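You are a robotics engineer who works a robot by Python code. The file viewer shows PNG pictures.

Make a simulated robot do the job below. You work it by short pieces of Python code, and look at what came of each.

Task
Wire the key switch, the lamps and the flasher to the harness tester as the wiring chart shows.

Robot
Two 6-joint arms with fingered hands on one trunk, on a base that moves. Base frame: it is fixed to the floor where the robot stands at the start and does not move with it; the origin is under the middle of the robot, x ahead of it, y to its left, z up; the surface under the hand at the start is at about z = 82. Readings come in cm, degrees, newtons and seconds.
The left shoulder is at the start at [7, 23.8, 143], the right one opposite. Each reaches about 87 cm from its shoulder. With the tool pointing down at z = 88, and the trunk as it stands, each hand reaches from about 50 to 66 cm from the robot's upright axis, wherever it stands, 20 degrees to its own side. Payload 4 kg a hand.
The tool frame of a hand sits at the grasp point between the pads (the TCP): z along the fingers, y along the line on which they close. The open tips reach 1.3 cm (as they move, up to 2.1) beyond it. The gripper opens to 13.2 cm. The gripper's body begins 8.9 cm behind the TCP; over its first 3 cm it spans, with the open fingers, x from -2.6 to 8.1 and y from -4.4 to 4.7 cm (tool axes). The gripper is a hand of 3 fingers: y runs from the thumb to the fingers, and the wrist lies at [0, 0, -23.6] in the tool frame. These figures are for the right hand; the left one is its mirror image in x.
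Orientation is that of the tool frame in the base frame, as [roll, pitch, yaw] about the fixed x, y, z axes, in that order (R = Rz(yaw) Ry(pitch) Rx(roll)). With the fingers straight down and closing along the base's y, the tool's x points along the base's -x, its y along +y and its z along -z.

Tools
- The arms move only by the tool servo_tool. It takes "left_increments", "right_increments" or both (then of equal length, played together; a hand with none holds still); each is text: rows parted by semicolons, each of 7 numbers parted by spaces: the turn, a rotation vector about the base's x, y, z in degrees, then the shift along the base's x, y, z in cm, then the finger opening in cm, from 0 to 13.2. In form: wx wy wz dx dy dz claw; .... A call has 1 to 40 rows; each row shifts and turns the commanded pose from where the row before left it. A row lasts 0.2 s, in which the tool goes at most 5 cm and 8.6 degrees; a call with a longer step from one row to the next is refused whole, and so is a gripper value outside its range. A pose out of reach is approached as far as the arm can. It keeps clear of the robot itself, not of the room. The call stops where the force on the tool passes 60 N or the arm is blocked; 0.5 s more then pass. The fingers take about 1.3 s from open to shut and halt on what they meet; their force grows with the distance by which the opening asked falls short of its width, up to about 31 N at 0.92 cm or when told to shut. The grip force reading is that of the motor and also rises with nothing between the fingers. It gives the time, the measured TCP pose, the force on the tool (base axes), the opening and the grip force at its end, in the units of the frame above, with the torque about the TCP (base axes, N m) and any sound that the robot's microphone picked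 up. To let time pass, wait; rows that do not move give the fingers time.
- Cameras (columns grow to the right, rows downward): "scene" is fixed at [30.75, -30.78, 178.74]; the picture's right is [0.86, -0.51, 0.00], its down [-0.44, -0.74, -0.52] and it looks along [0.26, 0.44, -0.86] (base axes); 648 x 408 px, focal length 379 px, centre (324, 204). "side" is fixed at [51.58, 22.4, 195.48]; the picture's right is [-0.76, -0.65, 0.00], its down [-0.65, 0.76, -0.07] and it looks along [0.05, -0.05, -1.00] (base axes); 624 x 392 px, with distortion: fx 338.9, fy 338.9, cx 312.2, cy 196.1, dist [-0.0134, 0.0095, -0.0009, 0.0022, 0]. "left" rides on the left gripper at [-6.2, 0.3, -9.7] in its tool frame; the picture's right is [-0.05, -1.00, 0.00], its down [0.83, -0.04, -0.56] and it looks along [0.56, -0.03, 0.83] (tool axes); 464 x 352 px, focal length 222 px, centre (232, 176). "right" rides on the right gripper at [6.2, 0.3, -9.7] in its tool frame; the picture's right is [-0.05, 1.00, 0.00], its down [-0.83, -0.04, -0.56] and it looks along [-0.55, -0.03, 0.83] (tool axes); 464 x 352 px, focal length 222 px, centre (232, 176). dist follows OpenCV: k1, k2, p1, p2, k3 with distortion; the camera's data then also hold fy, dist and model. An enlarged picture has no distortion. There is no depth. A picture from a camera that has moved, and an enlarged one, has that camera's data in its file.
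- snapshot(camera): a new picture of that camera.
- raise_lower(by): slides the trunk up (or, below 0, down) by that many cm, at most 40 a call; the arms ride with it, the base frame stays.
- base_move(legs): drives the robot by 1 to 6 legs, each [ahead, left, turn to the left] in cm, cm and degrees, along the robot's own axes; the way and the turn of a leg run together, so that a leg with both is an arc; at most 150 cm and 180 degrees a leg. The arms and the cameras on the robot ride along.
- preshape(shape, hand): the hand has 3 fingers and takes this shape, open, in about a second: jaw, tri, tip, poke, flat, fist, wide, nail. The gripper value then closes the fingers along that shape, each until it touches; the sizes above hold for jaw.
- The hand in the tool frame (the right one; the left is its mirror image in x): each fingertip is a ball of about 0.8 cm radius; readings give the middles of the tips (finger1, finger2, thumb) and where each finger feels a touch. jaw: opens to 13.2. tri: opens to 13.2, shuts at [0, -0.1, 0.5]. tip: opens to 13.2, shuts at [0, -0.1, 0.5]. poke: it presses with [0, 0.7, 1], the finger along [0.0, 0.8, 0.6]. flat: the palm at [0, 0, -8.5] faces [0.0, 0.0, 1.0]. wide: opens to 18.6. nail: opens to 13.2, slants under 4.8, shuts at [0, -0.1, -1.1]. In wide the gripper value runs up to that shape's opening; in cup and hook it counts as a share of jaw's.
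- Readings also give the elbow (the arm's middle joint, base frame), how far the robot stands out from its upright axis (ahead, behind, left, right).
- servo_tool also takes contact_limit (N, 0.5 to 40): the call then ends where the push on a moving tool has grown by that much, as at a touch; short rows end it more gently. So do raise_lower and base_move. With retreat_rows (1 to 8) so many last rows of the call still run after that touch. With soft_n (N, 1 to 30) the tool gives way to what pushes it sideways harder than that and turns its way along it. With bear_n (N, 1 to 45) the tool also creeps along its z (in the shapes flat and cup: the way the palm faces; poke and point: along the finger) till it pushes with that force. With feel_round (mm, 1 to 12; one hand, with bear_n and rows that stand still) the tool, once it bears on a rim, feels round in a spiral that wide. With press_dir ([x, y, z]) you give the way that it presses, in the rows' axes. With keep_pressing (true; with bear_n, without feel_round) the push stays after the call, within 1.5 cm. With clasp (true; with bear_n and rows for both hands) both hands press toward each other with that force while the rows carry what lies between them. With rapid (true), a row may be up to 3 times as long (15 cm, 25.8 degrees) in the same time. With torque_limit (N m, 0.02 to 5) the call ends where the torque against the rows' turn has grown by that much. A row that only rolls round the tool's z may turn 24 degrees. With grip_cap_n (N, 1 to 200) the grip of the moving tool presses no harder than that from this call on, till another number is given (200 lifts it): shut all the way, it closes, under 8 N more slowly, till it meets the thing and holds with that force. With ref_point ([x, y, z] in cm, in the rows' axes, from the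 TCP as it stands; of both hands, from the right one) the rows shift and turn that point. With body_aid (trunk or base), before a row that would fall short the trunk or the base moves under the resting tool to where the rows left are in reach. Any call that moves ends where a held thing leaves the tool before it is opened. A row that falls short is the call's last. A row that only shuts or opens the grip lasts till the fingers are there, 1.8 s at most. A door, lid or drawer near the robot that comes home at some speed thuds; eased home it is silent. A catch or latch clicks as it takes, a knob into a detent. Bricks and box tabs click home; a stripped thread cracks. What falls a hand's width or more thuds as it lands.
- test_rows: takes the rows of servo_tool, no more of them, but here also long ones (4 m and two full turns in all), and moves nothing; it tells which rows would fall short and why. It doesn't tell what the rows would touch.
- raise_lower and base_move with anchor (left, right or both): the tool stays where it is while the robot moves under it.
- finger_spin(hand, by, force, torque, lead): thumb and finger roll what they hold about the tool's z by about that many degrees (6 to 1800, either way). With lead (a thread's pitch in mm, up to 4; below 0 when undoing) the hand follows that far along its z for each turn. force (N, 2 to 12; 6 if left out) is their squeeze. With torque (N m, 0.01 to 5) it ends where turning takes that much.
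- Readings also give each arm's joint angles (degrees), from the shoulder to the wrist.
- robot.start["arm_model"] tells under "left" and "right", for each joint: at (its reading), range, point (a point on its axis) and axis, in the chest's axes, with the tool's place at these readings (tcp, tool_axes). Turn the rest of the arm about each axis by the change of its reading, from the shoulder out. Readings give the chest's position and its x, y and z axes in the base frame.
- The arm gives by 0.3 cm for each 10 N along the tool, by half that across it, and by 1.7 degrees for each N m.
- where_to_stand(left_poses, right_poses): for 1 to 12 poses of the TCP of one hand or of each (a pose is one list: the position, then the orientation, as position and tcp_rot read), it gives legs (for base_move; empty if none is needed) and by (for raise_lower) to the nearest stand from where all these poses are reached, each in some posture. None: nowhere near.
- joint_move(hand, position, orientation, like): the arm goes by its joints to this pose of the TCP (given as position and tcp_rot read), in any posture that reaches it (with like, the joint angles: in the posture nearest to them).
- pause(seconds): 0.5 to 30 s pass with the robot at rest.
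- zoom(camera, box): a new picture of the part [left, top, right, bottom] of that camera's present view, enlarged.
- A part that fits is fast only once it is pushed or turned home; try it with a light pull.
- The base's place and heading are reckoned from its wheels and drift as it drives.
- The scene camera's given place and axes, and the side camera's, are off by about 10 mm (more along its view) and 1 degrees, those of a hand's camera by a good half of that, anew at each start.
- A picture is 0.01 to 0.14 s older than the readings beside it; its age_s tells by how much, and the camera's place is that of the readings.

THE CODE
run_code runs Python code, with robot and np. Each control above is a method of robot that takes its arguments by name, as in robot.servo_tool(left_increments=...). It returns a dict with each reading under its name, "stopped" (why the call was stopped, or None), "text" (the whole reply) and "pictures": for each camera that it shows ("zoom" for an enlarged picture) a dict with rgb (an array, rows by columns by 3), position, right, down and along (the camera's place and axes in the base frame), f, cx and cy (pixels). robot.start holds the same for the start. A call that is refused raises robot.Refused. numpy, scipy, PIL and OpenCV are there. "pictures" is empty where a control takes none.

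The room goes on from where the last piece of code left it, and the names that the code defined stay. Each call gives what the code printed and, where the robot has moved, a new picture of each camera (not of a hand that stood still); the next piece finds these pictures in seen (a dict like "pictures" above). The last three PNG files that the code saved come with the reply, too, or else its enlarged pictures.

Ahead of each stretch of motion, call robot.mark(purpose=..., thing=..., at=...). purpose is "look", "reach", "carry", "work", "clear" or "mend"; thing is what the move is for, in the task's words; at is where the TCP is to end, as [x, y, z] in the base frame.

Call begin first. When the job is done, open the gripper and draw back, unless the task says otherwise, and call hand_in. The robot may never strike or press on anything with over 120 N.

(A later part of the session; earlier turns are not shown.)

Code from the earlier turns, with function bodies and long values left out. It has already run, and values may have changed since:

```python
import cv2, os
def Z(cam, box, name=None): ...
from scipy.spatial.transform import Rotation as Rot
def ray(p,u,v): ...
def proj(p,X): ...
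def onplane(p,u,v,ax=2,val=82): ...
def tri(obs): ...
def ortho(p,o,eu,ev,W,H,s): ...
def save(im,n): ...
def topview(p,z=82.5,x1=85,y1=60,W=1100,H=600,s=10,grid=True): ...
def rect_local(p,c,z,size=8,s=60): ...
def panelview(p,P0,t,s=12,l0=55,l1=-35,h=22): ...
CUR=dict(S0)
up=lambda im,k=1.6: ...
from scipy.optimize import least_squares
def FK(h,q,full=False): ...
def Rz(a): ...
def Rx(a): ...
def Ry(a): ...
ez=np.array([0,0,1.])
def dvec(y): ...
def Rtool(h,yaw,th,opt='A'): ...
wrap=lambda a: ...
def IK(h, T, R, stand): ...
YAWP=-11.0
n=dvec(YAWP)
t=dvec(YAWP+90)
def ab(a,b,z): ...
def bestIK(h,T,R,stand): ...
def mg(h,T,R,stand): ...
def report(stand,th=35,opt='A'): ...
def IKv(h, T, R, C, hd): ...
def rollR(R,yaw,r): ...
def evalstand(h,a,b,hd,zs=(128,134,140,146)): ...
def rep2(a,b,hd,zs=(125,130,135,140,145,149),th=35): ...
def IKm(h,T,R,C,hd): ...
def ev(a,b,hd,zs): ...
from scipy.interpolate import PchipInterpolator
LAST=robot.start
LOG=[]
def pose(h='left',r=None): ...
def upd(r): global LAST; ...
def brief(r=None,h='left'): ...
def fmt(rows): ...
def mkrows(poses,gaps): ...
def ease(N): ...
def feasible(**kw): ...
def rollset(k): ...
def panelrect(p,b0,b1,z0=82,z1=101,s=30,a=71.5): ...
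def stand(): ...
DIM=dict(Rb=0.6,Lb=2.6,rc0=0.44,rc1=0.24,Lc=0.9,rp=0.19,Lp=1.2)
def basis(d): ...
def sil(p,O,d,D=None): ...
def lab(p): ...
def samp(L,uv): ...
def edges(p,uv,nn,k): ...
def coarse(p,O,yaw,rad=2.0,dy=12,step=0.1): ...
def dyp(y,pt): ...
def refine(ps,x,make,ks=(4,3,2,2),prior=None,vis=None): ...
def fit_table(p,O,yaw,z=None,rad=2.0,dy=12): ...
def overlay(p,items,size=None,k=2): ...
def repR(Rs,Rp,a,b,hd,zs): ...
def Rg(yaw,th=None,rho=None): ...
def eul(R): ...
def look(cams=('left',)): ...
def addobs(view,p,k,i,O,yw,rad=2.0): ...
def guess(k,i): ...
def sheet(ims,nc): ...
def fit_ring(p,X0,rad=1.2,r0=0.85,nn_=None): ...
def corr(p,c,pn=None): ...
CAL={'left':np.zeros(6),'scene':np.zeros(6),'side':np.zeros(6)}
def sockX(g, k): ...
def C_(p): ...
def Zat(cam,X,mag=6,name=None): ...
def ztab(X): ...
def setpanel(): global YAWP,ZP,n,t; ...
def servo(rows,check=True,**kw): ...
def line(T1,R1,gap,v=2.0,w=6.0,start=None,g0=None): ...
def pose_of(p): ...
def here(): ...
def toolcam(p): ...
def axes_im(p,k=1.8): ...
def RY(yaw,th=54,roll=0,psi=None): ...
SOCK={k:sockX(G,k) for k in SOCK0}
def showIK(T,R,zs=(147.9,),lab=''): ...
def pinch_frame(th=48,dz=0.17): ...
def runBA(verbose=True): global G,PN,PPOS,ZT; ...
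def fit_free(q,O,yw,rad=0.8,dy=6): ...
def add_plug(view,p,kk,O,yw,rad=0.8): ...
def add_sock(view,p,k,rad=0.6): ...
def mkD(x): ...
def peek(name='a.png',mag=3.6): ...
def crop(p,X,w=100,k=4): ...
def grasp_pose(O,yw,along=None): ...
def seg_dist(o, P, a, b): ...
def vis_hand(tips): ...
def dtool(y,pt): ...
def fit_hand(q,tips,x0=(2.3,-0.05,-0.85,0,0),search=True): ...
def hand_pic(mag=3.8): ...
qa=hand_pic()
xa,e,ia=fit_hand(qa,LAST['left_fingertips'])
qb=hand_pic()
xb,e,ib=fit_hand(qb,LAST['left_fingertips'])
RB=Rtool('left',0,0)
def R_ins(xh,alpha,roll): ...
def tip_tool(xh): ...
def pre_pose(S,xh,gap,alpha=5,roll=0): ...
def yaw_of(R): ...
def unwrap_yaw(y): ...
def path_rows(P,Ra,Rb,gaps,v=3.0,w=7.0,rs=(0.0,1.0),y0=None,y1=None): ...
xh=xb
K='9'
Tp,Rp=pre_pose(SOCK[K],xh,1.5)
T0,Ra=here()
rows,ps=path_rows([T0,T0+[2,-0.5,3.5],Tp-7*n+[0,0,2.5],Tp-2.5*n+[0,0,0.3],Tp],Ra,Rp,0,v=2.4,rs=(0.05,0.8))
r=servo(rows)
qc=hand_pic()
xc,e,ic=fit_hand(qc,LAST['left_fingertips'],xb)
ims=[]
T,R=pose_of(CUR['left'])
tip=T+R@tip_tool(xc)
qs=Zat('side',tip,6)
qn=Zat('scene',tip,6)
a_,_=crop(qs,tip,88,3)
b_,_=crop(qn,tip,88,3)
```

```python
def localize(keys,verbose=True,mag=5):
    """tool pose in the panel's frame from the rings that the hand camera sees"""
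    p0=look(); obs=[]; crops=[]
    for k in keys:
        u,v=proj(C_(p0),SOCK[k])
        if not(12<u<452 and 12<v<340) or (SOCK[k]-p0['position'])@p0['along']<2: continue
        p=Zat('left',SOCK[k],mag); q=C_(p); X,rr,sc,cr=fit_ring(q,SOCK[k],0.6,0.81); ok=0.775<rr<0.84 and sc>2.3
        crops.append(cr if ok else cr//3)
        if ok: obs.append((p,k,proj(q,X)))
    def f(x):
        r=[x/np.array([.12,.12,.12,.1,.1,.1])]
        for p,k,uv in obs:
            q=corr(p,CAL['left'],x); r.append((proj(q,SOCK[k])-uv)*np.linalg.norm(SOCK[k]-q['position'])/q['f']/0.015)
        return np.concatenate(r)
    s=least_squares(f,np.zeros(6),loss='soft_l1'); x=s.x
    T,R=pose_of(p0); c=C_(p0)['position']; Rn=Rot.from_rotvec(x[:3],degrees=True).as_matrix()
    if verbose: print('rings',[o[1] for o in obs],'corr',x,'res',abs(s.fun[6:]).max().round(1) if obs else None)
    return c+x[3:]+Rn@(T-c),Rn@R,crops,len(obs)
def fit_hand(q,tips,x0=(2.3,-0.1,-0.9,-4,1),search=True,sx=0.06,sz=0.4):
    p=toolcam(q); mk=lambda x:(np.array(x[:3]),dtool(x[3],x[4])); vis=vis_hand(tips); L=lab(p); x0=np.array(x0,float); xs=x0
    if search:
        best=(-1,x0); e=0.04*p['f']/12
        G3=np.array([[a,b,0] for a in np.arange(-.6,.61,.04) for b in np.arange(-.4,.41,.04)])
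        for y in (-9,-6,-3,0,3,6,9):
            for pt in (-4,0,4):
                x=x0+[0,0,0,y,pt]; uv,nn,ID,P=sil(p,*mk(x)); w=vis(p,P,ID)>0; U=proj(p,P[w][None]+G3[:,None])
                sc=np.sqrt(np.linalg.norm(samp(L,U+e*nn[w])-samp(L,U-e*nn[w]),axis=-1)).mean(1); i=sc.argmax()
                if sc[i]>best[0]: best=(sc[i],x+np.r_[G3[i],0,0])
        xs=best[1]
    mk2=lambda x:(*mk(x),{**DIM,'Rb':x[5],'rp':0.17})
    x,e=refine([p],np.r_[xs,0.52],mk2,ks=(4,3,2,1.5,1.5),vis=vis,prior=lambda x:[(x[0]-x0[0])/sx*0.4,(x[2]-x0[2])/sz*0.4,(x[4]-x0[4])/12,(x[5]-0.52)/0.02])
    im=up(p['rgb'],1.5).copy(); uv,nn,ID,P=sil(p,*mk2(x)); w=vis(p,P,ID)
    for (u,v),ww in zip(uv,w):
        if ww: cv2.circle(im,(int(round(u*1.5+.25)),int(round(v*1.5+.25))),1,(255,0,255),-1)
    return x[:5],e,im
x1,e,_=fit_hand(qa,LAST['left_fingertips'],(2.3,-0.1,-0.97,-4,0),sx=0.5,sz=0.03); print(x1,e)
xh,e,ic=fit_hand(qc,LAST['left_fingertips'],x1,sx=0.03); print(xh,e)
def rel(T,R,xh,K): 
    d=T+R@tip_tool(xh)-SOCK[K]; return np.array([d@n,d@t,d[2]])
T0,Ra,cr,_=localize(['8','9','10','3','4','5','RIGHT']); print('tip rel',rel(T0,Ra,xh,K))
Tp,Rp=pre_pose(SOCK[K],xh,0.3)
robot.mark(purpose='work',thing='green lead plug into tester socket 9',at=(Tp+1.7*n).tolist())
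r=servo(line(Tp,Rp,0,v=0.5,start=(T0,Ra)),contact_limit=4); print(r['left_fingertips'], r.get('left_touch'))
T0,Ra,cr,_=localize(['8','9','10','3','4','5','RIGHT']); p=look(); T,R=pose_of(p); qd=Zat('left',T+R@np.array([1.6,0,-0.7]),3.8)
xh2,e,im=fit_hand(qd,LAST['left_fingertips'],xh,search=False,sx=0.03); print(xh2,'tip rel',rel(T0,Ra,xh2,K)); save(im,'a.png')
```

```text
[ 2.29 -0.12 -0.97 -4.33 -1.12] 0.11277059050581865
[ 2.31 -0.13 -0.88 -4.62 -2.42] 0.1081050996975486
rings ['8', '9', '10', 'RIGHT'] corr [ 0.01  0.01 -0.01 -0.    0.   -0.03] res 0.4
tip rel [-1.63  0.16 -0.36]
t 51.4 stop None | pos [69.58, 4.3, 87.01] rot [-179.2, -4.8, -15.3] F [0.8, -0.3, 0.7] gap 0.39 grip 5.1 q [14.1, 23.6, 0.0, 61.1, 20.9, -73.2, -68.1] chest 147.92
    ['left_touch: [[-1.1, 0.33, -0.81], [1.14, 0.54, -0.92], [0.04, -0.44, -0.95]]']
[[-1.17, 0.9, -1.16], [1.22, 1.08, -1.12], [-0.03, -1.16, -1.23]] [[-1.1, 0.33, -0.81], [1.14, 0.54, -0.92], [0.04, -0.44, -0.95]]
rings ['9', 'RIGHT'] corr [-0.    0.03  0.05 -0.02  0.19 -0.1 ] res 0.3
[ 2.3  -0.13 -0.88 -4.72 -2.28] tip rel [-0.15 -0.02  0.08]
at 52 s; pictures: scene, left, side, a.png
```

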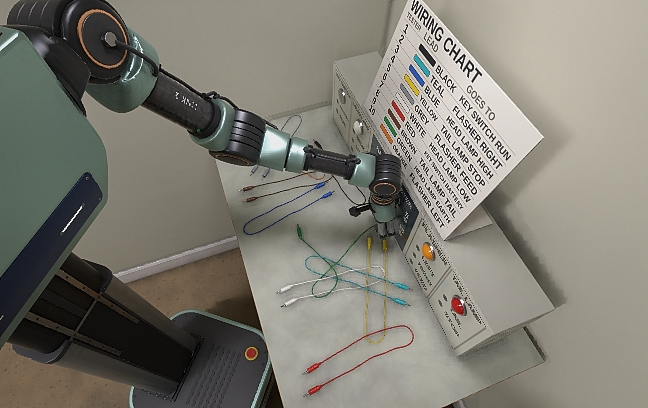

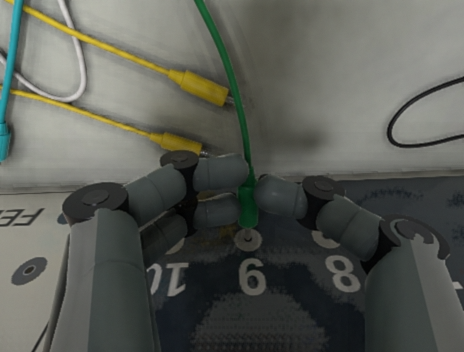

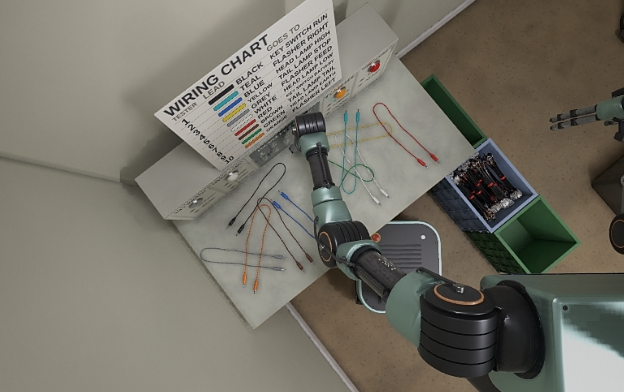

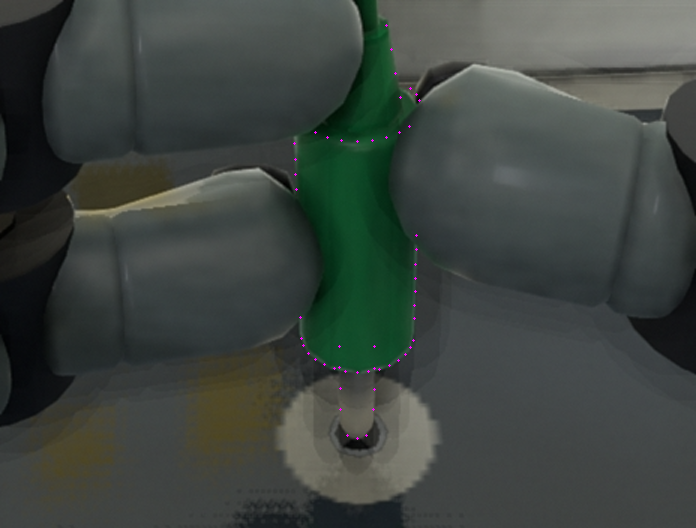

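```python
def sockview(xh,K,name='a.png',ringkeys=None):
    p=look(); T,R=pose_of(p); q=Zat('left',T+R@np.array([1.3,0,-0.7]),3.8)
    x,e,im=fit_hand(q,LAST['left_fingertips'],xh,search=False,sx=0.2,sz=0.1); save(im,name); return x
rows=[[0,0,0,*(0.08*n-0.08*ez),0]]+[[0,0,0,*(0.12*n+0.012*ez),0]]*7
r=servo(rows,contact_limit=4,grip_cap_n=15); print(r['left_fingertips'], r.get('left_touch'),r['left_torque'])
x=sockview(xh2,K); print(x)
```

```text
t 53.9 stop stopped in row 8 (left hand): the force on the tool changed by as much as was asked; the commanded pose now lies on the row's line, as far along as the tool got | pos [70.03, 4.41, 86.92] rot [-179.2, -4.8, -15.4] F [-1.0, 0.4, 0.3] gap 0.37 grip 4.9 q [15.4, 23.7, 0.0, 59.1, 20.9, -72.6, -68.9] chest 147.92
    ['left_touch: [[-1.08, 0.2, -0.76], [1.11, 0.53, -0.88], [0.0, -0.52, -0.88]]', "stopped in row 8 (left hand): the force on the tool changed by as much as was asked; the commanded pose now lies on the row's line, as far along as the tool got"]
[[-1.17, 0.9, -1.16], [1.22, 1.08, -1.12], [-0.03, -1.16, -1.23]] [[-1.08, 0.2, -0.76], [1.11, 0.53, -0.88], [0.0, -0.52, -0.88]] [0.01, -0.02, -0.02]
[ 2.34 -0.12 -0.8  -4.03 -1.77]
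at 54 s; pictures: scene, left, side, a.png
```

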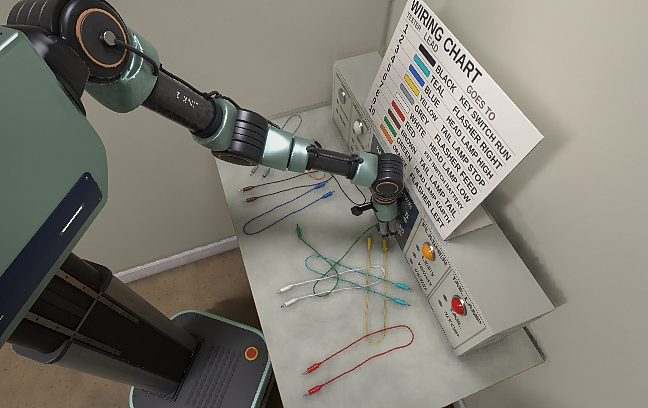

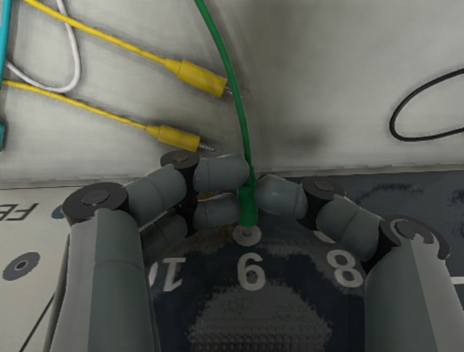

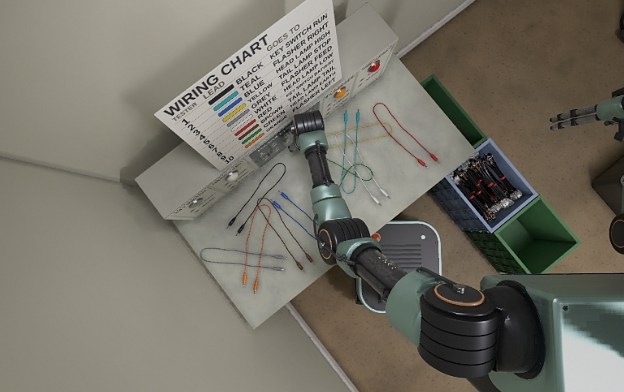

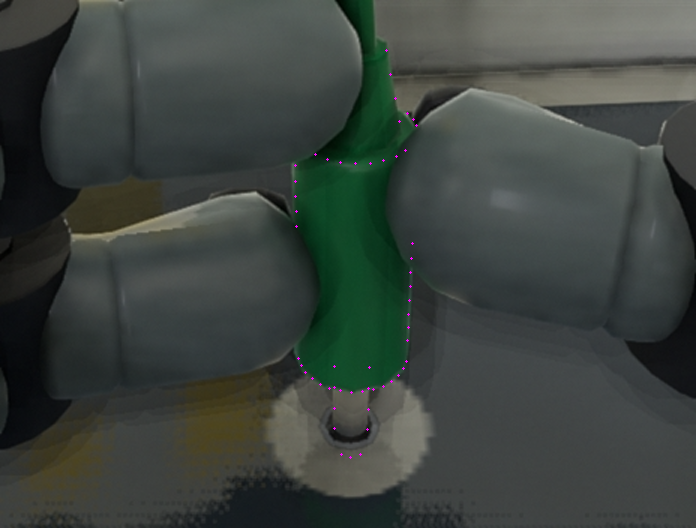

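```python
r=servo([[0,0,0,0,0,0.03,0]]*3+[[0,0,0,0,0,0,0]]*3,bear_n=4,press_dir=n.tolist()); print(r['left_fingertips'], r.get('left_touch'),r['left_torque'])
x=sockview(xh2,K); print(x)
T0,Ra,cr,_=localize(['9','RIGHT','FEED','LEFT','7','6']); print(rel(T0,Ra,x,K))
```

```text
t 55.2 stop None | pos [70.21, 4.38, 87.08] rot [-179.2, -4.7, -15.4] F [-4.0, 1.3, -0.9] gap 0.37 grip 4.9 q [15.7, 23.7, 0.0, 58.8, 21.0, -72.7, -69.0] chest 148.0
    ['left_touch: [[-1.05, 0.29, -0.83], [1.16, 0.48, -0.78], [0.02, -0.54, -0.97]]']
[[-1.17, 0.9, -1.16], [1.22, 1.08, -1.12], [-0.03, -1.16, -1.23]] [[-1.05, 0.29, -0.83], [1.16, 0.48, -0.78], [0.02, -0.54, -0.97]] [-0.01, 0.0, 0.02]
[ 2.22 -0.09 -0.74 -3.8   1.98]
rings ['9', 'RIGHT'] corr [-0.08  0.01  0.04 -0.05  0.04  0.06] res 0.4
[ 0.43  0.02 -0.11]
at 55 s; pictures: scene, side, a.png
```

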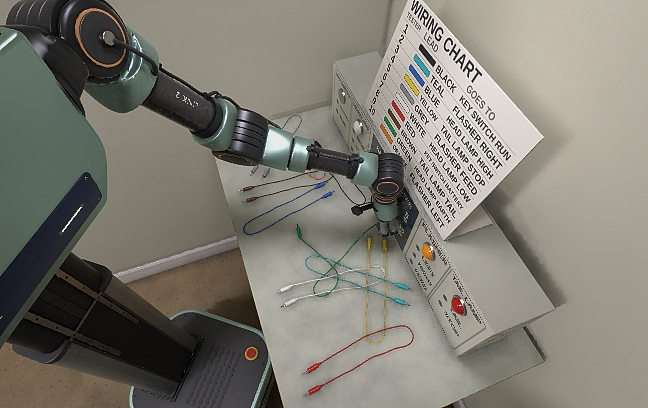

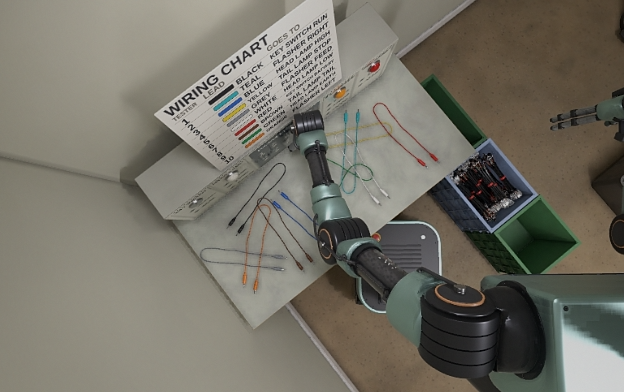

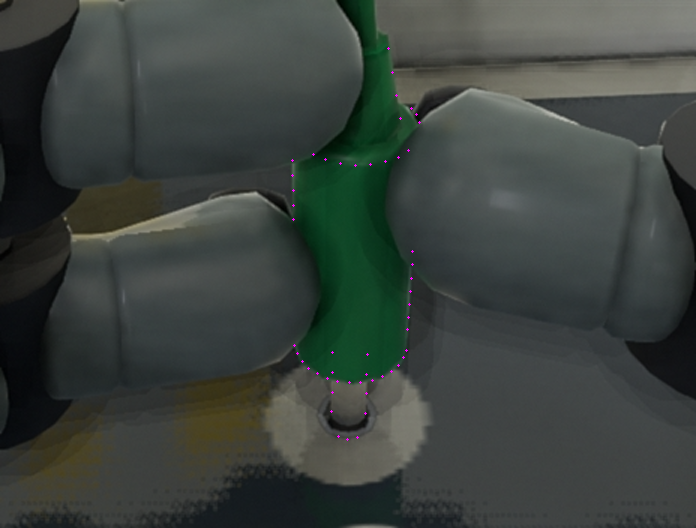

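```python
r=servo([[0,0,0,0,0,0.03,0]]*3+[[0,0,0,0,0,0,0]]*2,bear_n=7,press_dir=n.tolist(),grip_cap_n=20); print(r['left_fingertips'], r.get('left_touch'),r['left_torque'])
x=sockview(x,K); print(x)
T0,Ra,cr,_=localize(['9','RIGHT','FEED','LEFT','7','6']); print(rel(T0,Ra,x,K))
```

```text
t 56.5 stop None | pos [70.5, 4.39, 87.12] rot [-179.1, -4.6, -15.3] F [-5.7, 1.2, 0.0] gap 0.31 grip 11.8 q [16.2, 23.7, 0.0, 58.0, 21.0, -72.7, -69.3] chest 148.0
    ['left_touch: [[-0.94, 0.3, -0.59], [0.96, 0.39, -0.67], [0.3, -0.49, -0.56]]']
[[-1.17, 0.9, -1.16], [1.22, 0.98, -1.09], [-0.03, -1.16, -1.23]] [[-0.94, 0.3, -0.59], [0.96, 0.39, -0.67], [0.3, -0.49, -0.56]] [-0.04, -0.06, 0.01]
[ 1.88 -0.05 -0.92 -3.56  5.18]
rings ['9', 'RIGHT'] corr [-0.04  0.01  0.09  0.13  0.01 -0.05] res 0.3
[0.22 0.03 0.  ]
at 57 s; pictures: scene, side, a.png
```

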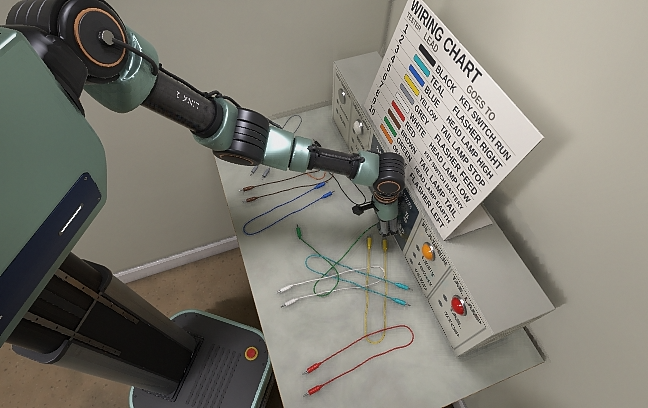

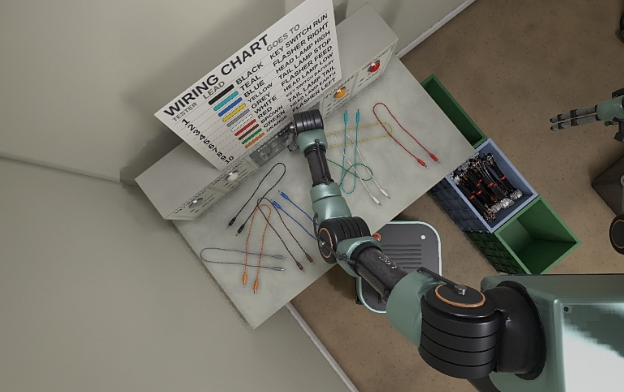

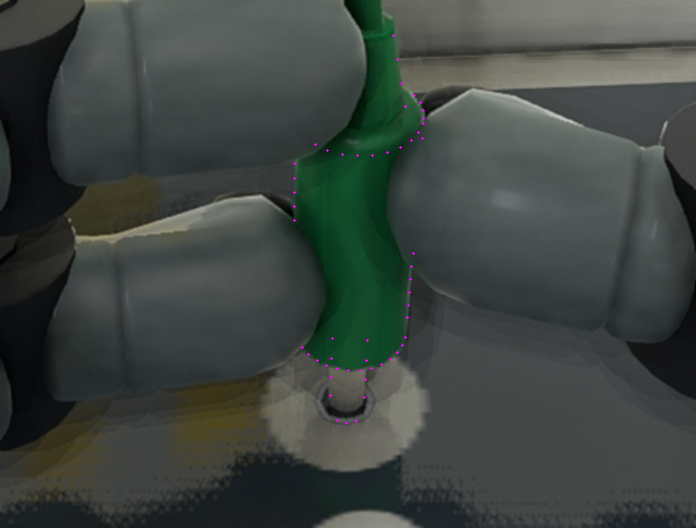

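```python
look(('left','side','scene')); T,R=pose_of(CUR['left']); P=T+R@np.array([1,0,-0.6])
a_,_=crop(Zat('scene',P,6),P,100,3); b_,_=crop(Zat('side',P,6),P,100,3); save(np.hstack([a_,b_]),'b.png')
q=Zat('left',T+R@np.array([1.0,0,-0.7]),4.5)
for x0 in ([2.2,-0.1,-0.55,-4,-2],[2.1,-0.1,-0.55,-4,1]):
    x,e,im=fit_hand(q,LAST['left_fingertips'],x0,search=True,sx=0.5,sz=0.03); print(x,e)
save(np.hstack([up(q['rgb'],1.5),im]),'a.png')
T0,Ra,cr,_=localize(['9','RIGHT','FEED','LEFT','7','6','4']); print(rel(T0,Ra,x,K),'socket in tool',Ra.T@(SOCK[K]-T0),'n in tool',Ra.T@n)
```

```text
[ 1.99 -0.06 -0.8  -3.02  2.44] 0.12260886491254529
[ 1.99 -0.06 -0.81 -3.02  2.46] 0.10981449007536703
rings ['9', 'RIGHT'] corr [-0.04  0.01  0.09  0.13  0.01 -0.05] res 0.3
[ 0.34  0.02 -0.04] socket in tool [ 3.02 -0.09 -0.81] n in tool [ 0.99 -0.09  0.08]
at 57 s; pictures: b.png, a.png
```

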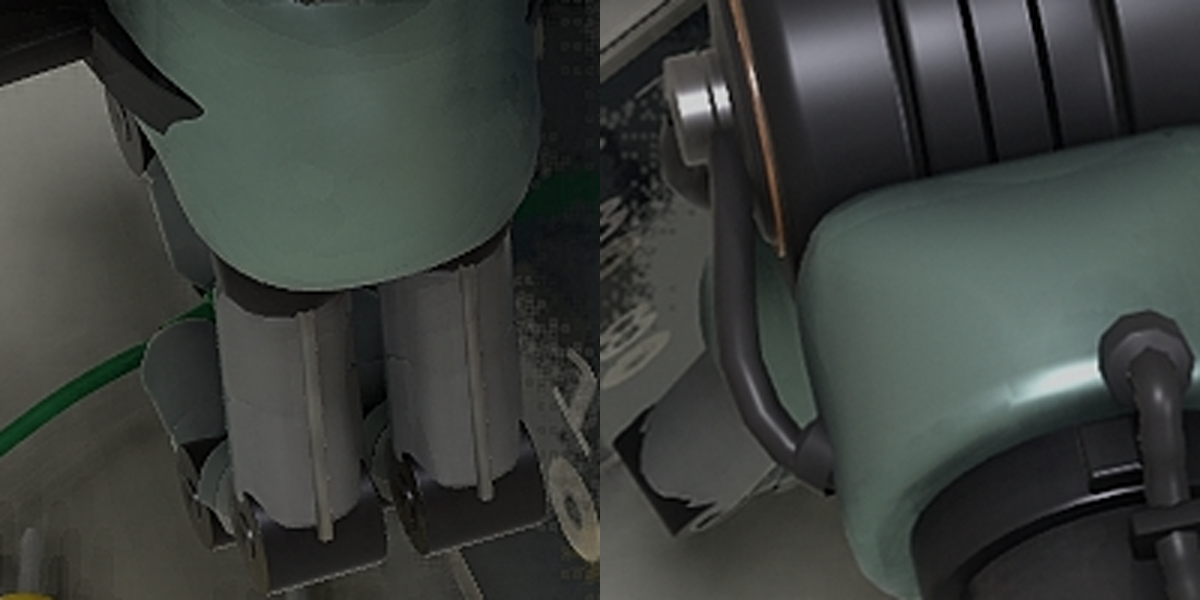

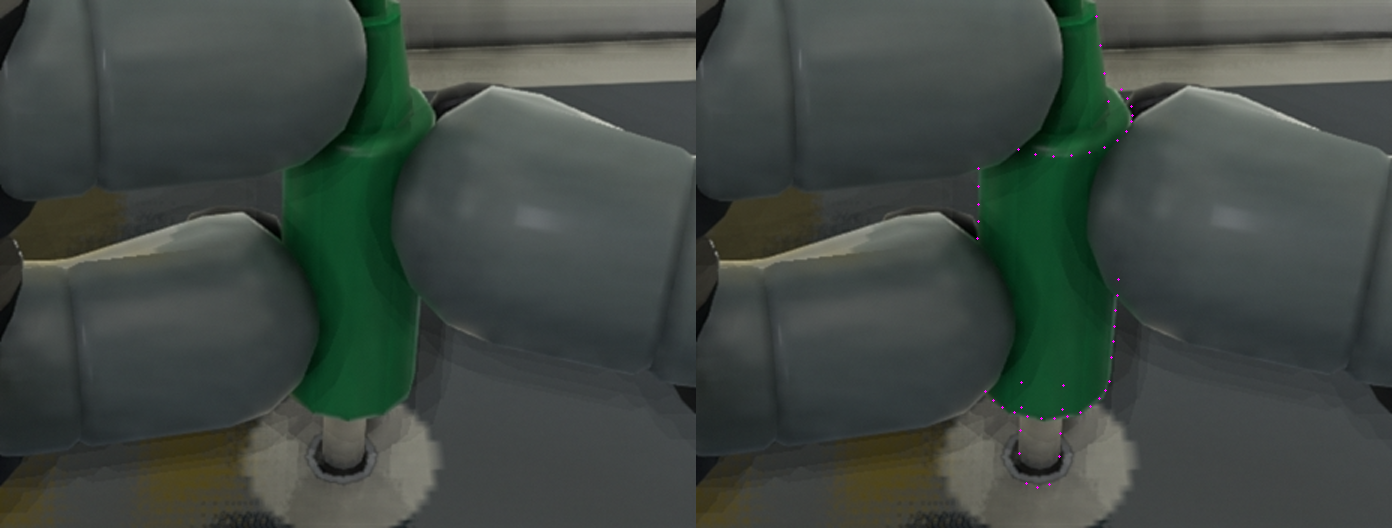

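```python
r=servo([[0,0,0,*(-0.05*n),0],[0,0,0,0,0,0,0]],grip_cap_n=28); print(r['left_fingertips'], r.get('left_touch'),r['left_torque'])
x=sockview(x,K,'b.png'); print(x)
```

```text
t 57.4 stop None | pos [70.52, 4.41, 87.14] rot [-179.1, -4.6, -15.3] F [-6.7, 1.7, -1.3] gap 0.26 grip 18.2 q [16.3, 23.8, 0.0, 58.0, 21.0, -72.7, -69.3] chest 148.0
    ['left_touch: [[-0.85, 0.33, -0.44], [0.84, 0.51, -0.59], [0.3, -0.52, -0.58]]']
[[-1.17, 0.9, -1.16], [1.22, 0.98, -1.09], [-0.03, -1.16, -1.23]] [[-0.85, 0.33, -0.44], [0.84, 0.51, -0.59], [0.3, -0.52, -0.58]] [0.01, -0.02, 0.03]
[ 1.76 -0.02 -1.04 -3.53  4.49]
at 57 s; pictures: scene, side, b.png
```

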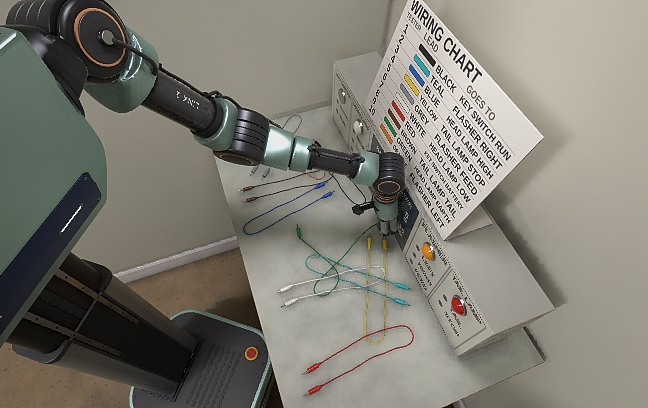

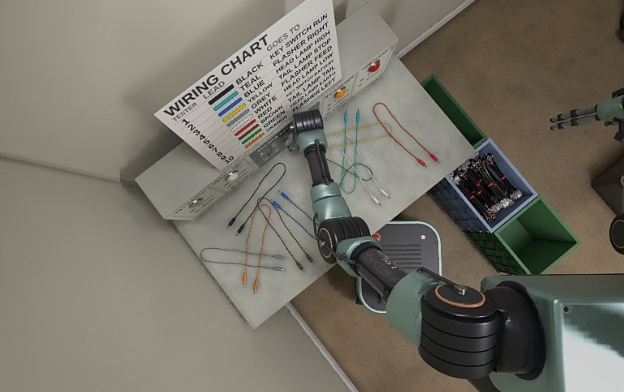

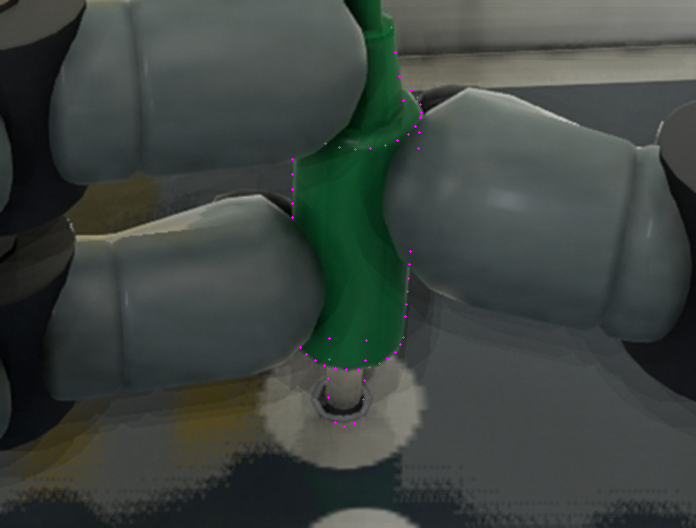

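```python
r=servo([[0,0,0,*(0.2*n+0.02*ez),0]]*6,contact_limit=13); print(r['left_fingertips'], r.get('left_touch'),r['left_torque'])
x=sockview(x,K,'b.png'); print(x)
T0,Ra,cr,_=localize(['9','RIGHT','FEED','LEFT','7','6','4']); print('socket in tool',Ra.T@(SOCK[K]-T0))
```

```text
t 59.6 stop stopped in row 6 (left hand): the force on the tool changed by as much as was asked; the commanded pose now lies on the row's line, as far along as the tool got | pos [70.65, 4.24, 87.08] rot [-179.3, -4.8, -14.8] F [-3.4, 1.8, 1.4] gap 0.15 grip 28.1 q [17.0, 23.7, 0.0, 56.9, 20.9, -72.4, -69.2] chest 148.0
    ['left_touch: [[-0.91, 0.33, -0.69], [1.01, 0.42, -0.64], [0.27, -0.51, -0.56]]', "stopped in row 6 (left hand): the force on the tool changed by as much as was asked; the commanded pose now lies on the row's line, as far along as the tool got"]
[[-1.19, 0.81, -1.12], [1.22, 0.98, -1.09], [-0.03, -1.16, -1.23]] [[-0.91, 0.33, -0.69], [1.01, 0.42, -0.64], [0.27, -0.51, -0.56]] [-0.01, 0.0, 0.08]
[ 1.65 -0.04 -1.12 -3.8   5.51]
rings ['RIGHT', 'FEED'] corr [ 0.02  0.02  0.01  0.    0.07 -0.03] res 0.2
socket in tool [ 2.61 -0.07 -0.8 ]
at 60 s; pictures: scene, left, side, b.png
```

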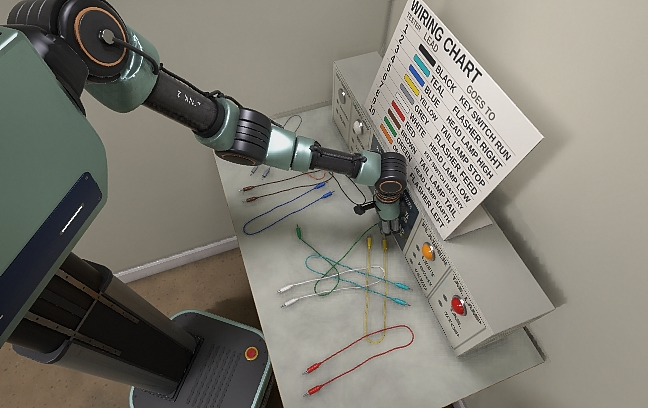

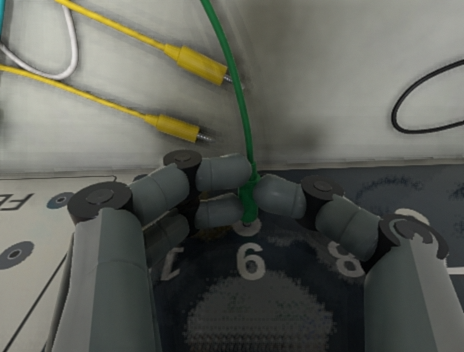

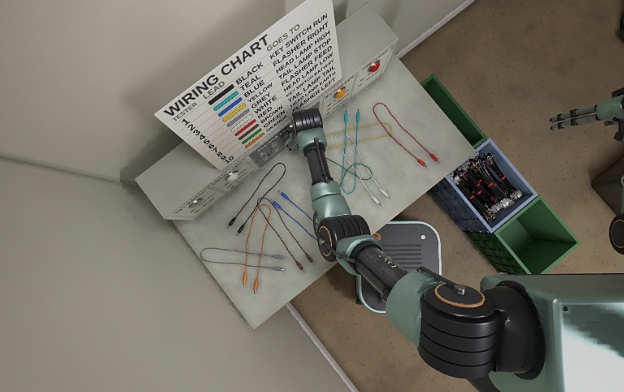

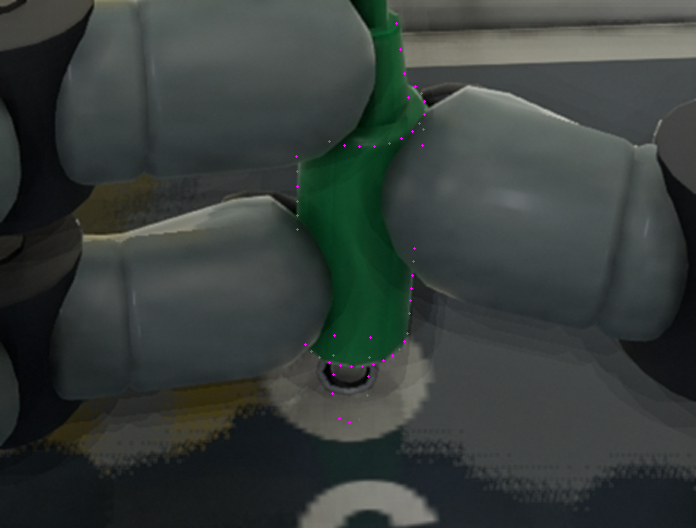

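```python
r=servo([[0,0,0,0,0,0,0]]*5,bear_n=15,press_dir=n.tolist()); print(r['left_fingertips'], r.get('left_touch'),r['left_torque'])
x=sockview(x,K,'b.png'); print(x)
T0,Ra,cr,_=localize(['9','RIGHT','FEED','LEFT','7','6','4']); print('socket in tool',Ra.T@(SOCK[K]-T0))
```

```text
t 60.7 stop None | pos [70.67, 4.23, 87.05] rot [-179.3, -4.6, -15.1] F [-14.8, 4.4, 1.4] gap 0.15 grip 28.1 q [18.0, 23.6, 0.0, 55.3, 20.8, -72.1, -70.0] chest 147.85
    ['left_touch: [[-0.86, 0.27, -0.63], [1.01, 0.31, -0.63], [0.27, -0.53, -0.57]]']
[[-1.19, 0.81, -1.12], [1.2, 0.93, -1.08], [-0.03, -1.16, -1.23]] [[-0.86, 0.27, -0.63], [1.01, 0.31, -0.63], [0.27, -0.53, -0.57]] [-0.05, -0.06, 0.1]
[ 1.63 -0.05 -1.14 -3.81  4.96]
rings ['RIGHT', 'FEED', '7'] corr [-0.08  0.04  0.    0.   -0.08 -0.13] res 0.4
socket in tool [ 2.58 -0.1  -0.84]
at 61 s; pictures: scene, side, b.png
```

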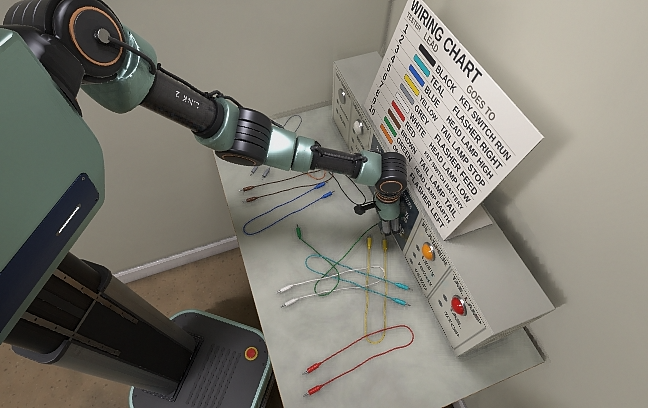

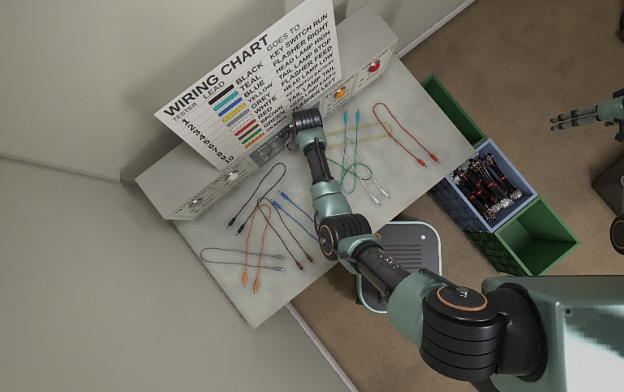

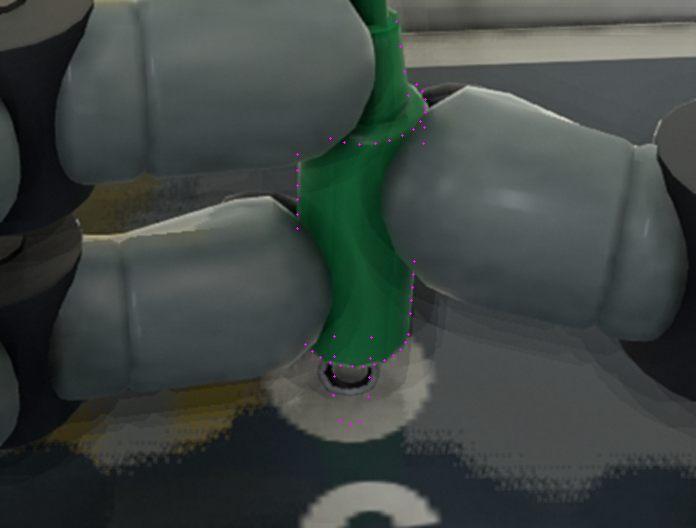

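```python
def sockload(r,K):
    T,R=pose('left',r); F=np.array(r['left_force']); M=np.array(r['left_torque'])-np.cross((SOCK[K]-T)/100,F)
    print('   load n,t,z',np.array([F@n,F@t,F[2]]).round(1),' moment at socket n,t,z',np.array([M@n,M@t,M[2]]).round(3))
r=servo([[0,0,0,*(0.04*ez-0.018*t),0]]*4+[[0,0,0,0,0,0,0]]*2,bear_n=15,press_dir=n.tolist()); print(r['left_fingertips'], r.get('left_touch'),r['left_torque']); sockload(r,K)
x=sockview(x,K,'b.png'); print(x)
T0,Ra,cr,_=localize(['RIGHT','FEED','LEFT','7','6','4']); print('socket in tool',Ra.T@(SOCK[K]-T0))
```

```text
t 62.2 stop None | pos [70.68, 4.21, 87.07] rot [-179.3, -4.5, -15.0] F [-13.7, 4.7, 0.4] gap 0.14 grip 28.0 q [18.0, 23.6, 0.0, 55.5, 20.7, -72.2, -69.8] chest 147.96
    ['left_touch: [[-0.87, 0.19, -0.66], [1.01, 0.41, -0.61], [0.37, -0.53, -0.55]]']
[[-1.19, 0.81, -1.12], [1.2, 0.93, -1.08], [-0.03, -1.16, -1.23]] [[-0.87, 0.19, -0.66], [1.01, 0.41, -0.61], [0.37, -0.53, -0.55]] [-0.06, -0.04, 0.11]
   load n,t,z [-14.3   2.2   0.4]  moment at socket n,t,z [-0.03  0.11  0.06]
[ 1.45 -0.04 -1.31 -4.27  6.43]
rings ['RIGHT', 'FEED', '7'] corr [-0.08  0.04  0.    0.01 -0.08 -0.14] res 0.4
socket in tool [ 2.57 -0.12 -0.82]
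at 62 s; pictures: scene, side, b.png
```

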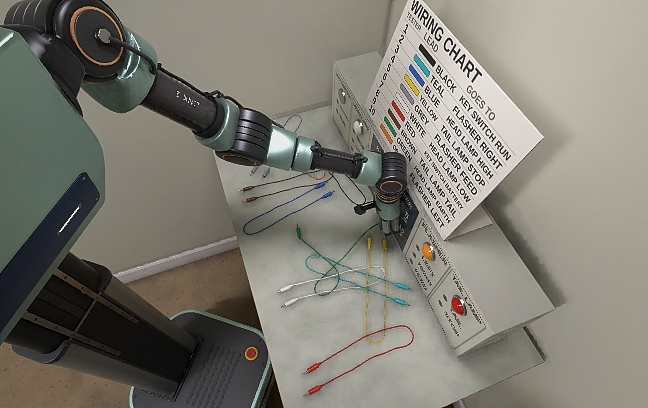

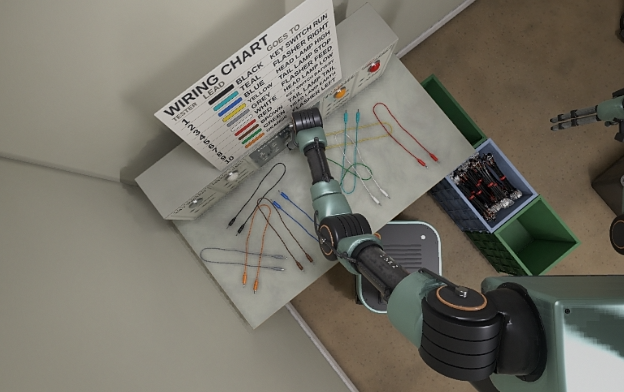

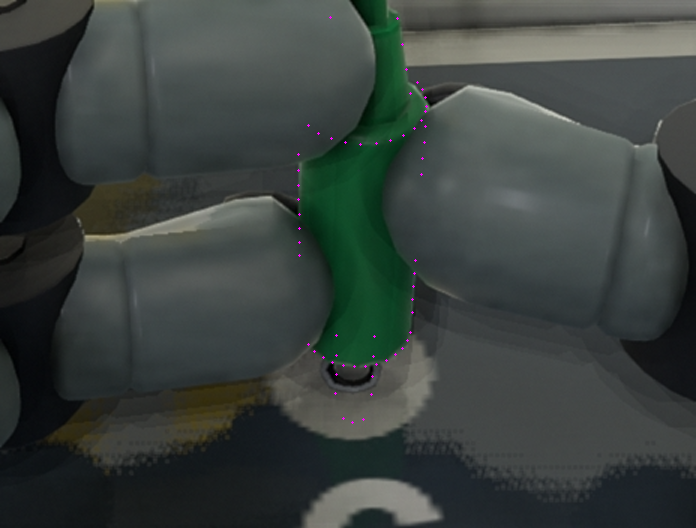

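```python
ks=set()
for L_ in LOG: ks|=set(L_.keys())
print(ks)
print(LOG[-3]['text'])
print(LOG[-1]['text'][-900:])
```

```text
{'right_finger_gap', 'left_shape', 'stopped in row 9 (left hand)', 'left_elbow', 'clock', 'left_touch', 'trunk travel left (down, up)', 'text', 'left_torque', 'right_force', 'stopped in row 8 (left hand)', 'left_finger_gap', 'left_gripper_force', 'right_mean force', 'stopped', 'right_position', 'robot x, y, heading', 'right_joint angles', 'stopped in row 4 (left hand)', 'right_fingertips', "left joints allow a turn about the tool's z of", 'left_force', 'stopped in row 6 (left hand)', 'chest position', 'right_torque', 'left_position', 'right_elbow', 'right_gripper_force', 'left_tcp_rot', 'left_joint angles', 'chest axes', 'stands out', 'right_shape', 'left_mean force', 'right_tcp_rot', 'left_fingertips'}
clock: 59.6
left_position: [70.65, 4.24, 87.08]
left_tcp_rot: [-179.3, -4.8, -14.8]
left_force: [-3.4, 1.8, 1.4]
left_torque: [-0.01, 0.0, 0.08]
left_finger_gap: 0.15
left_gripper_force: 28.1
left_shape: nail
left_fingertips: [[-1.19, 0.81, -1.12], [1.22, 0.98, -1.09], [-0.03, -1.16, -1.23]]
left_touch: [[-0.91, 0.33, -0.69], [1.01, 0.42, -0.64], [0.27, -0.51, -0.56]]
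left_joint angles: [17.0, 23.7, 0.0, 56.9, 20.9, -72.4, -69.2]
left_elbow: [43.51, 21.0, 120.79]
right_position: [13.23, -47.35, 104.16]
right_tcp_rot: [179.9, -0.1, 131.9]
right_force: [0.0, -0.8, -0.4]
right_torque: [0.03, 0.02, 0.01]
right_finger_gap: 13.2
right_gripper_force: 0.1
right_shape: jaw
right_fingertips: [[1.2, 7.41, 0.48], [-1.26, 7.44, 0.54], [-0.03, -7.49, 0.36]]
right_joint angles: [15.8, 13.8, 0.0, 96.2, 14.3, -111.8, -88.4]
right_elbow: [-7.56, -24.74, 118.77]
left joints allow a turn about the tool's z of: [100.0, -240.0]
trunk travel left (down, up): [-92.5, 1.5]
robot x, y, heading: [3.91, 9.75, -47.8]
stands out: [54.1, 26.7, 51.9, 39.9]
chest position: [3.89, 9.96, 148.0]
chest axes: [[0.6687, -0.7435, -0.0014], [0.7435, 0.6687, 0.0001], [0.0009, -0.0011, 1.0]]
stopped in row 6 (left hand): the force on the tool changed by as much as was asked; the commanded pose now lies on the row's line, as far along as the tool got
[-0.87, 0.19, -0.66], [1.01, 0.41, -0.61], [0.37, -0.53, -0.55]]
left_joint angles: [18.0, 23.6, 0.0, 55.5, 20.7, -72.2, -69.8]
left_elbow: [43.65, 20.53, 121.21]
right_position: [13.04, -47.31, 104.15]
right_tcp_rot: [179.9, -0.2, 132.0]
right_force: [0.1, -0.5, 0.4]
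right_mean force: [0.07, 0.1, 0.0]
right_torque: [-0.02, -0.02, 0.03]
right_finger_gap: 13.2
right_gripper_force: 0.1
right_shape: jaw
right_fingertips: [[1.2, 7.41, 0.48], [-1.26, 7.44, 0.54], [-0.03, -7.49, 0.36]]
right_joint angles: [15.9, 13.8, 0.0, 96.0, 14.2, -111.8, -88.5]
right_elbow: [-7.48, -24.72, 119.05]
left joints allow a turn about the tool's z of: [100.0, -240.0]
trunk travel left (down, up): [-92.5, 1.5]
robot x, y, heading: [3.88, 9.75, -47.8]
stands out: [54.1, 26.7, 51.9, 40.0]
chest position: [3.68, 9.86, 147.96]
chest axes: [[0.6688, -0.7434, -0.0001], [0.7434, 0.6688, 0.0009], [-0.0006, -0.0006, 1.0]]
at 62 s; pictures: none, as the robot has not moved
```

```python
robot.mark(purpose='mend',thing='green lead plug in tester socket 9',at=(pose()[0]-0.7*n).tolist())
r=servo([[0,0,0,*(-0.25*n),0],[0,0,0,*(-0.1*n),1.6],[0,0,0,0,0,0,1.6],[0,0,0,*(-0.3*n),1.6],[0,0,0,*(-0.3*n),1.6]]); print(r['left_fingertips'], r.get('left_touch'))
def fit_seat(K,T0,Ra,q,gap0=0.5,tips=None):
    """plug standing in socket K: gap, yaw, pitch; seen by the hand camera from the localised pose"""
    p=toolcam(q); S=Ra.T@(SOCK[K]-T0)
    def mk(x):
        d=Ra.T@dyp(YAWP+x[1],x[2]); return S-d*x[0]+Ra.T@(t*x[3]),d
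    v0=vis_hand(tips) if tips is not None else (lambda p,P,ID:np.ones(len(P)))
    vis=lambda p,P,ID: v0(p,P,ID)*(ID!=2)*(ID!=6)
    L=lab(p); best=(-1,); e=0.04*p['f']/np.linalg.norm(S-p['position'])
    for g in np.arange(-0.1,1.4,0.04):
        for y in (-3,0,3):
            for pt in (-3,0,3,6):
                uv,nn,ID,P=sil(p,*mk([g,y,pt,0])); w=vis(p,P,ID)>0
                sc=np.sqrt(np.linalg.norm(samp(L,uv[w]+e*nn[w])-samp(L,uv[w]-e*nn[w]),axis=-1)).mean()
                if sc>best[0]: best=(sc,[g,y,pt,0])
    x,e=refine([p],best[1],mk,ks=(3,2,1.5),vis=vis,prior=lambda x:[x[3]/0.05,x[2]/15])
    im=up(p['rgb'],1.5).copy(); uv,nn,ID,P=sil(p,*mk(x)); w=vis(p,P,ID)
    for (u,v),ww in zip(uv,w):
        if ww: cv2.circle(im,(int(round(u*1.5+.25)),int(round(v*1.5+.25))),1,(255,0,255),-1)
    return x,e,im
T0,Ra,cr,_=localize(['9','RIGHT','FEED','LEFT','7','6','4']); print('socket in tool',Ra.T@(SOCK[K]-T0))
q=Zat('left',SOCK[K]-1.8*n,3.6); x,e,im=fit_seat(K,T0,Ra,q,tips=r['left_fingertips']); print('gap,yaw,pitch',x,e); save(im,'a.png')
```

```text
t 63.6 stop None | pos [70.47, 4.16, 87.34] rot [-179.3, -4.9, -15.0] F [0.1, 0.0, -0.5] gap 1.67 grip 0.2 q [16.1, 23.8, 0.0, 58.9, 20.9, -73.1, -68.6] chest 147.91
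[[-1.22, 1.55, -1.08], [1.18, 1.65, -1.18], [0.03, -1.71, -1.22]] None
rings ['9', 'RIGHT', '7'] corr [ 0.01  0.03 -0.02 -0.09 -0.01 -0.11] res 0.1
socket in tool [ 2.79 -0.23 -0.5 ]
gap,yaw,pitch [ 0.64  1.56 -1.16 -0.02] 0.5544325053165953
at 64 s; pictures: scene, left, side, a.png
```

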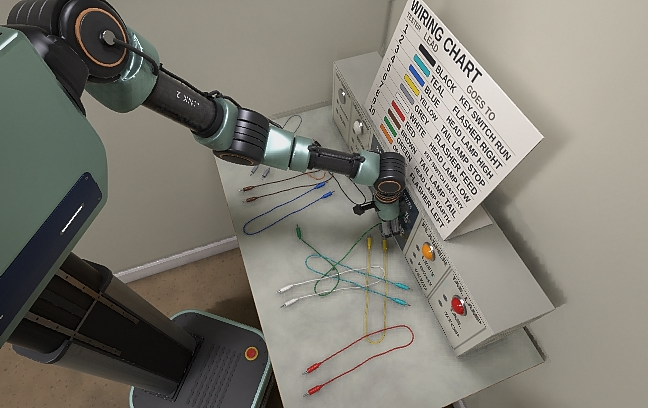

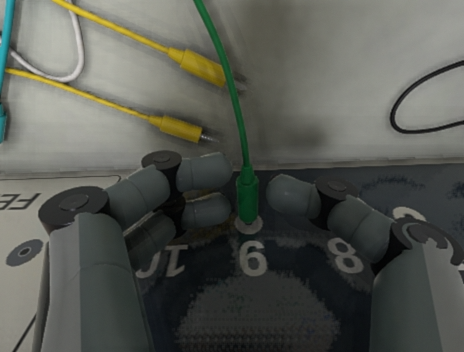

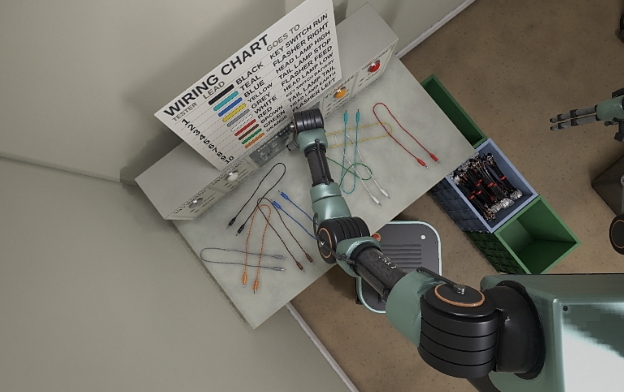

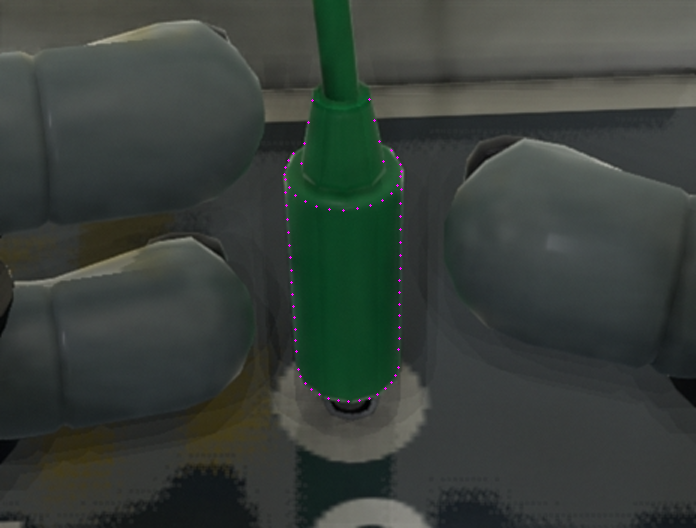

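```python
gap=x[0]; dpl=dyp(YAWP+x[1],0)
Rr_=R_ins([0,0,0,-3.0,0],7,0); Pg=SOCK[K]-dpl*(gap+2.35); Tr=Pg-Rr_@np.array([0,0.0,-1.1])
print(Tr-T0)
rows=line(Tr,Rr_,1.6,v=0.25,start=(T0,Ra))+[[0,0,0,0,0,0,1.6],[0,0,0,0,0,0,0],[0,0,0,0,0,0,0]]
r=servo(rows,grip_cap_n=28); print(r['left_fingertips'], r.get('left_touch')); sockload(r,K)
T0,Ra,cr,_=localize(['9','RIGHT','FEED','LEFT','7','6','4']); print('socket in tool',Ra.T@(SOCK[K]-T0))
q=Zat('left',SOCK[K]-1.8*n,3.6); x,e,im=fit_seat(K,T0,Ra,q,tips=r['left_fingertips']); print('gap,yaw,pitch',x,e); save(im,'a.png')
```

```text
[-0.12 -0.06 -0.36]
t 65.6 stop None | pos [70.43, 4.04, 86.93] rot [-179.9, -7.0, -13.6] F [-0.9, 1.0, -0.5] gap 0.4 grip 26.1 q [14.3, 23.5, 0.0, 60.6, 20.4, -70.7, -66.3] chest 147.91
    ['left_touch: [[-1.02, 0.21, -1.24], [1.09, 0.29, -1.1], [-0.03, -0.68, -1.24]]']
[[-1.2, 0.73, -1.09], [1.13, 0.8, -1.18], [0.01, -1.37, -1.29]] [[-1.02, 0.21, -1.24], [1.09, 0.29, -1.1], [-0.03, -0.68, -1.24]]
   load n,t,z [-1.1  0.8 -0.5]  moment at socket n,t,z [ 0.03 -0.07 -0.06]
rings ['RIGHT', 'FEED'] corr [ 0.01  0.06 -0.01 -0.07  0.03 -0.08] res 0.4
socket in tool [ 2.93 -0.3  -0.82]
gap,yaw,pitch [0.5  0.26 1.68 0.03] 0.09197975733726839
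at 66 s; pictures: scene, left, side, a.png
```

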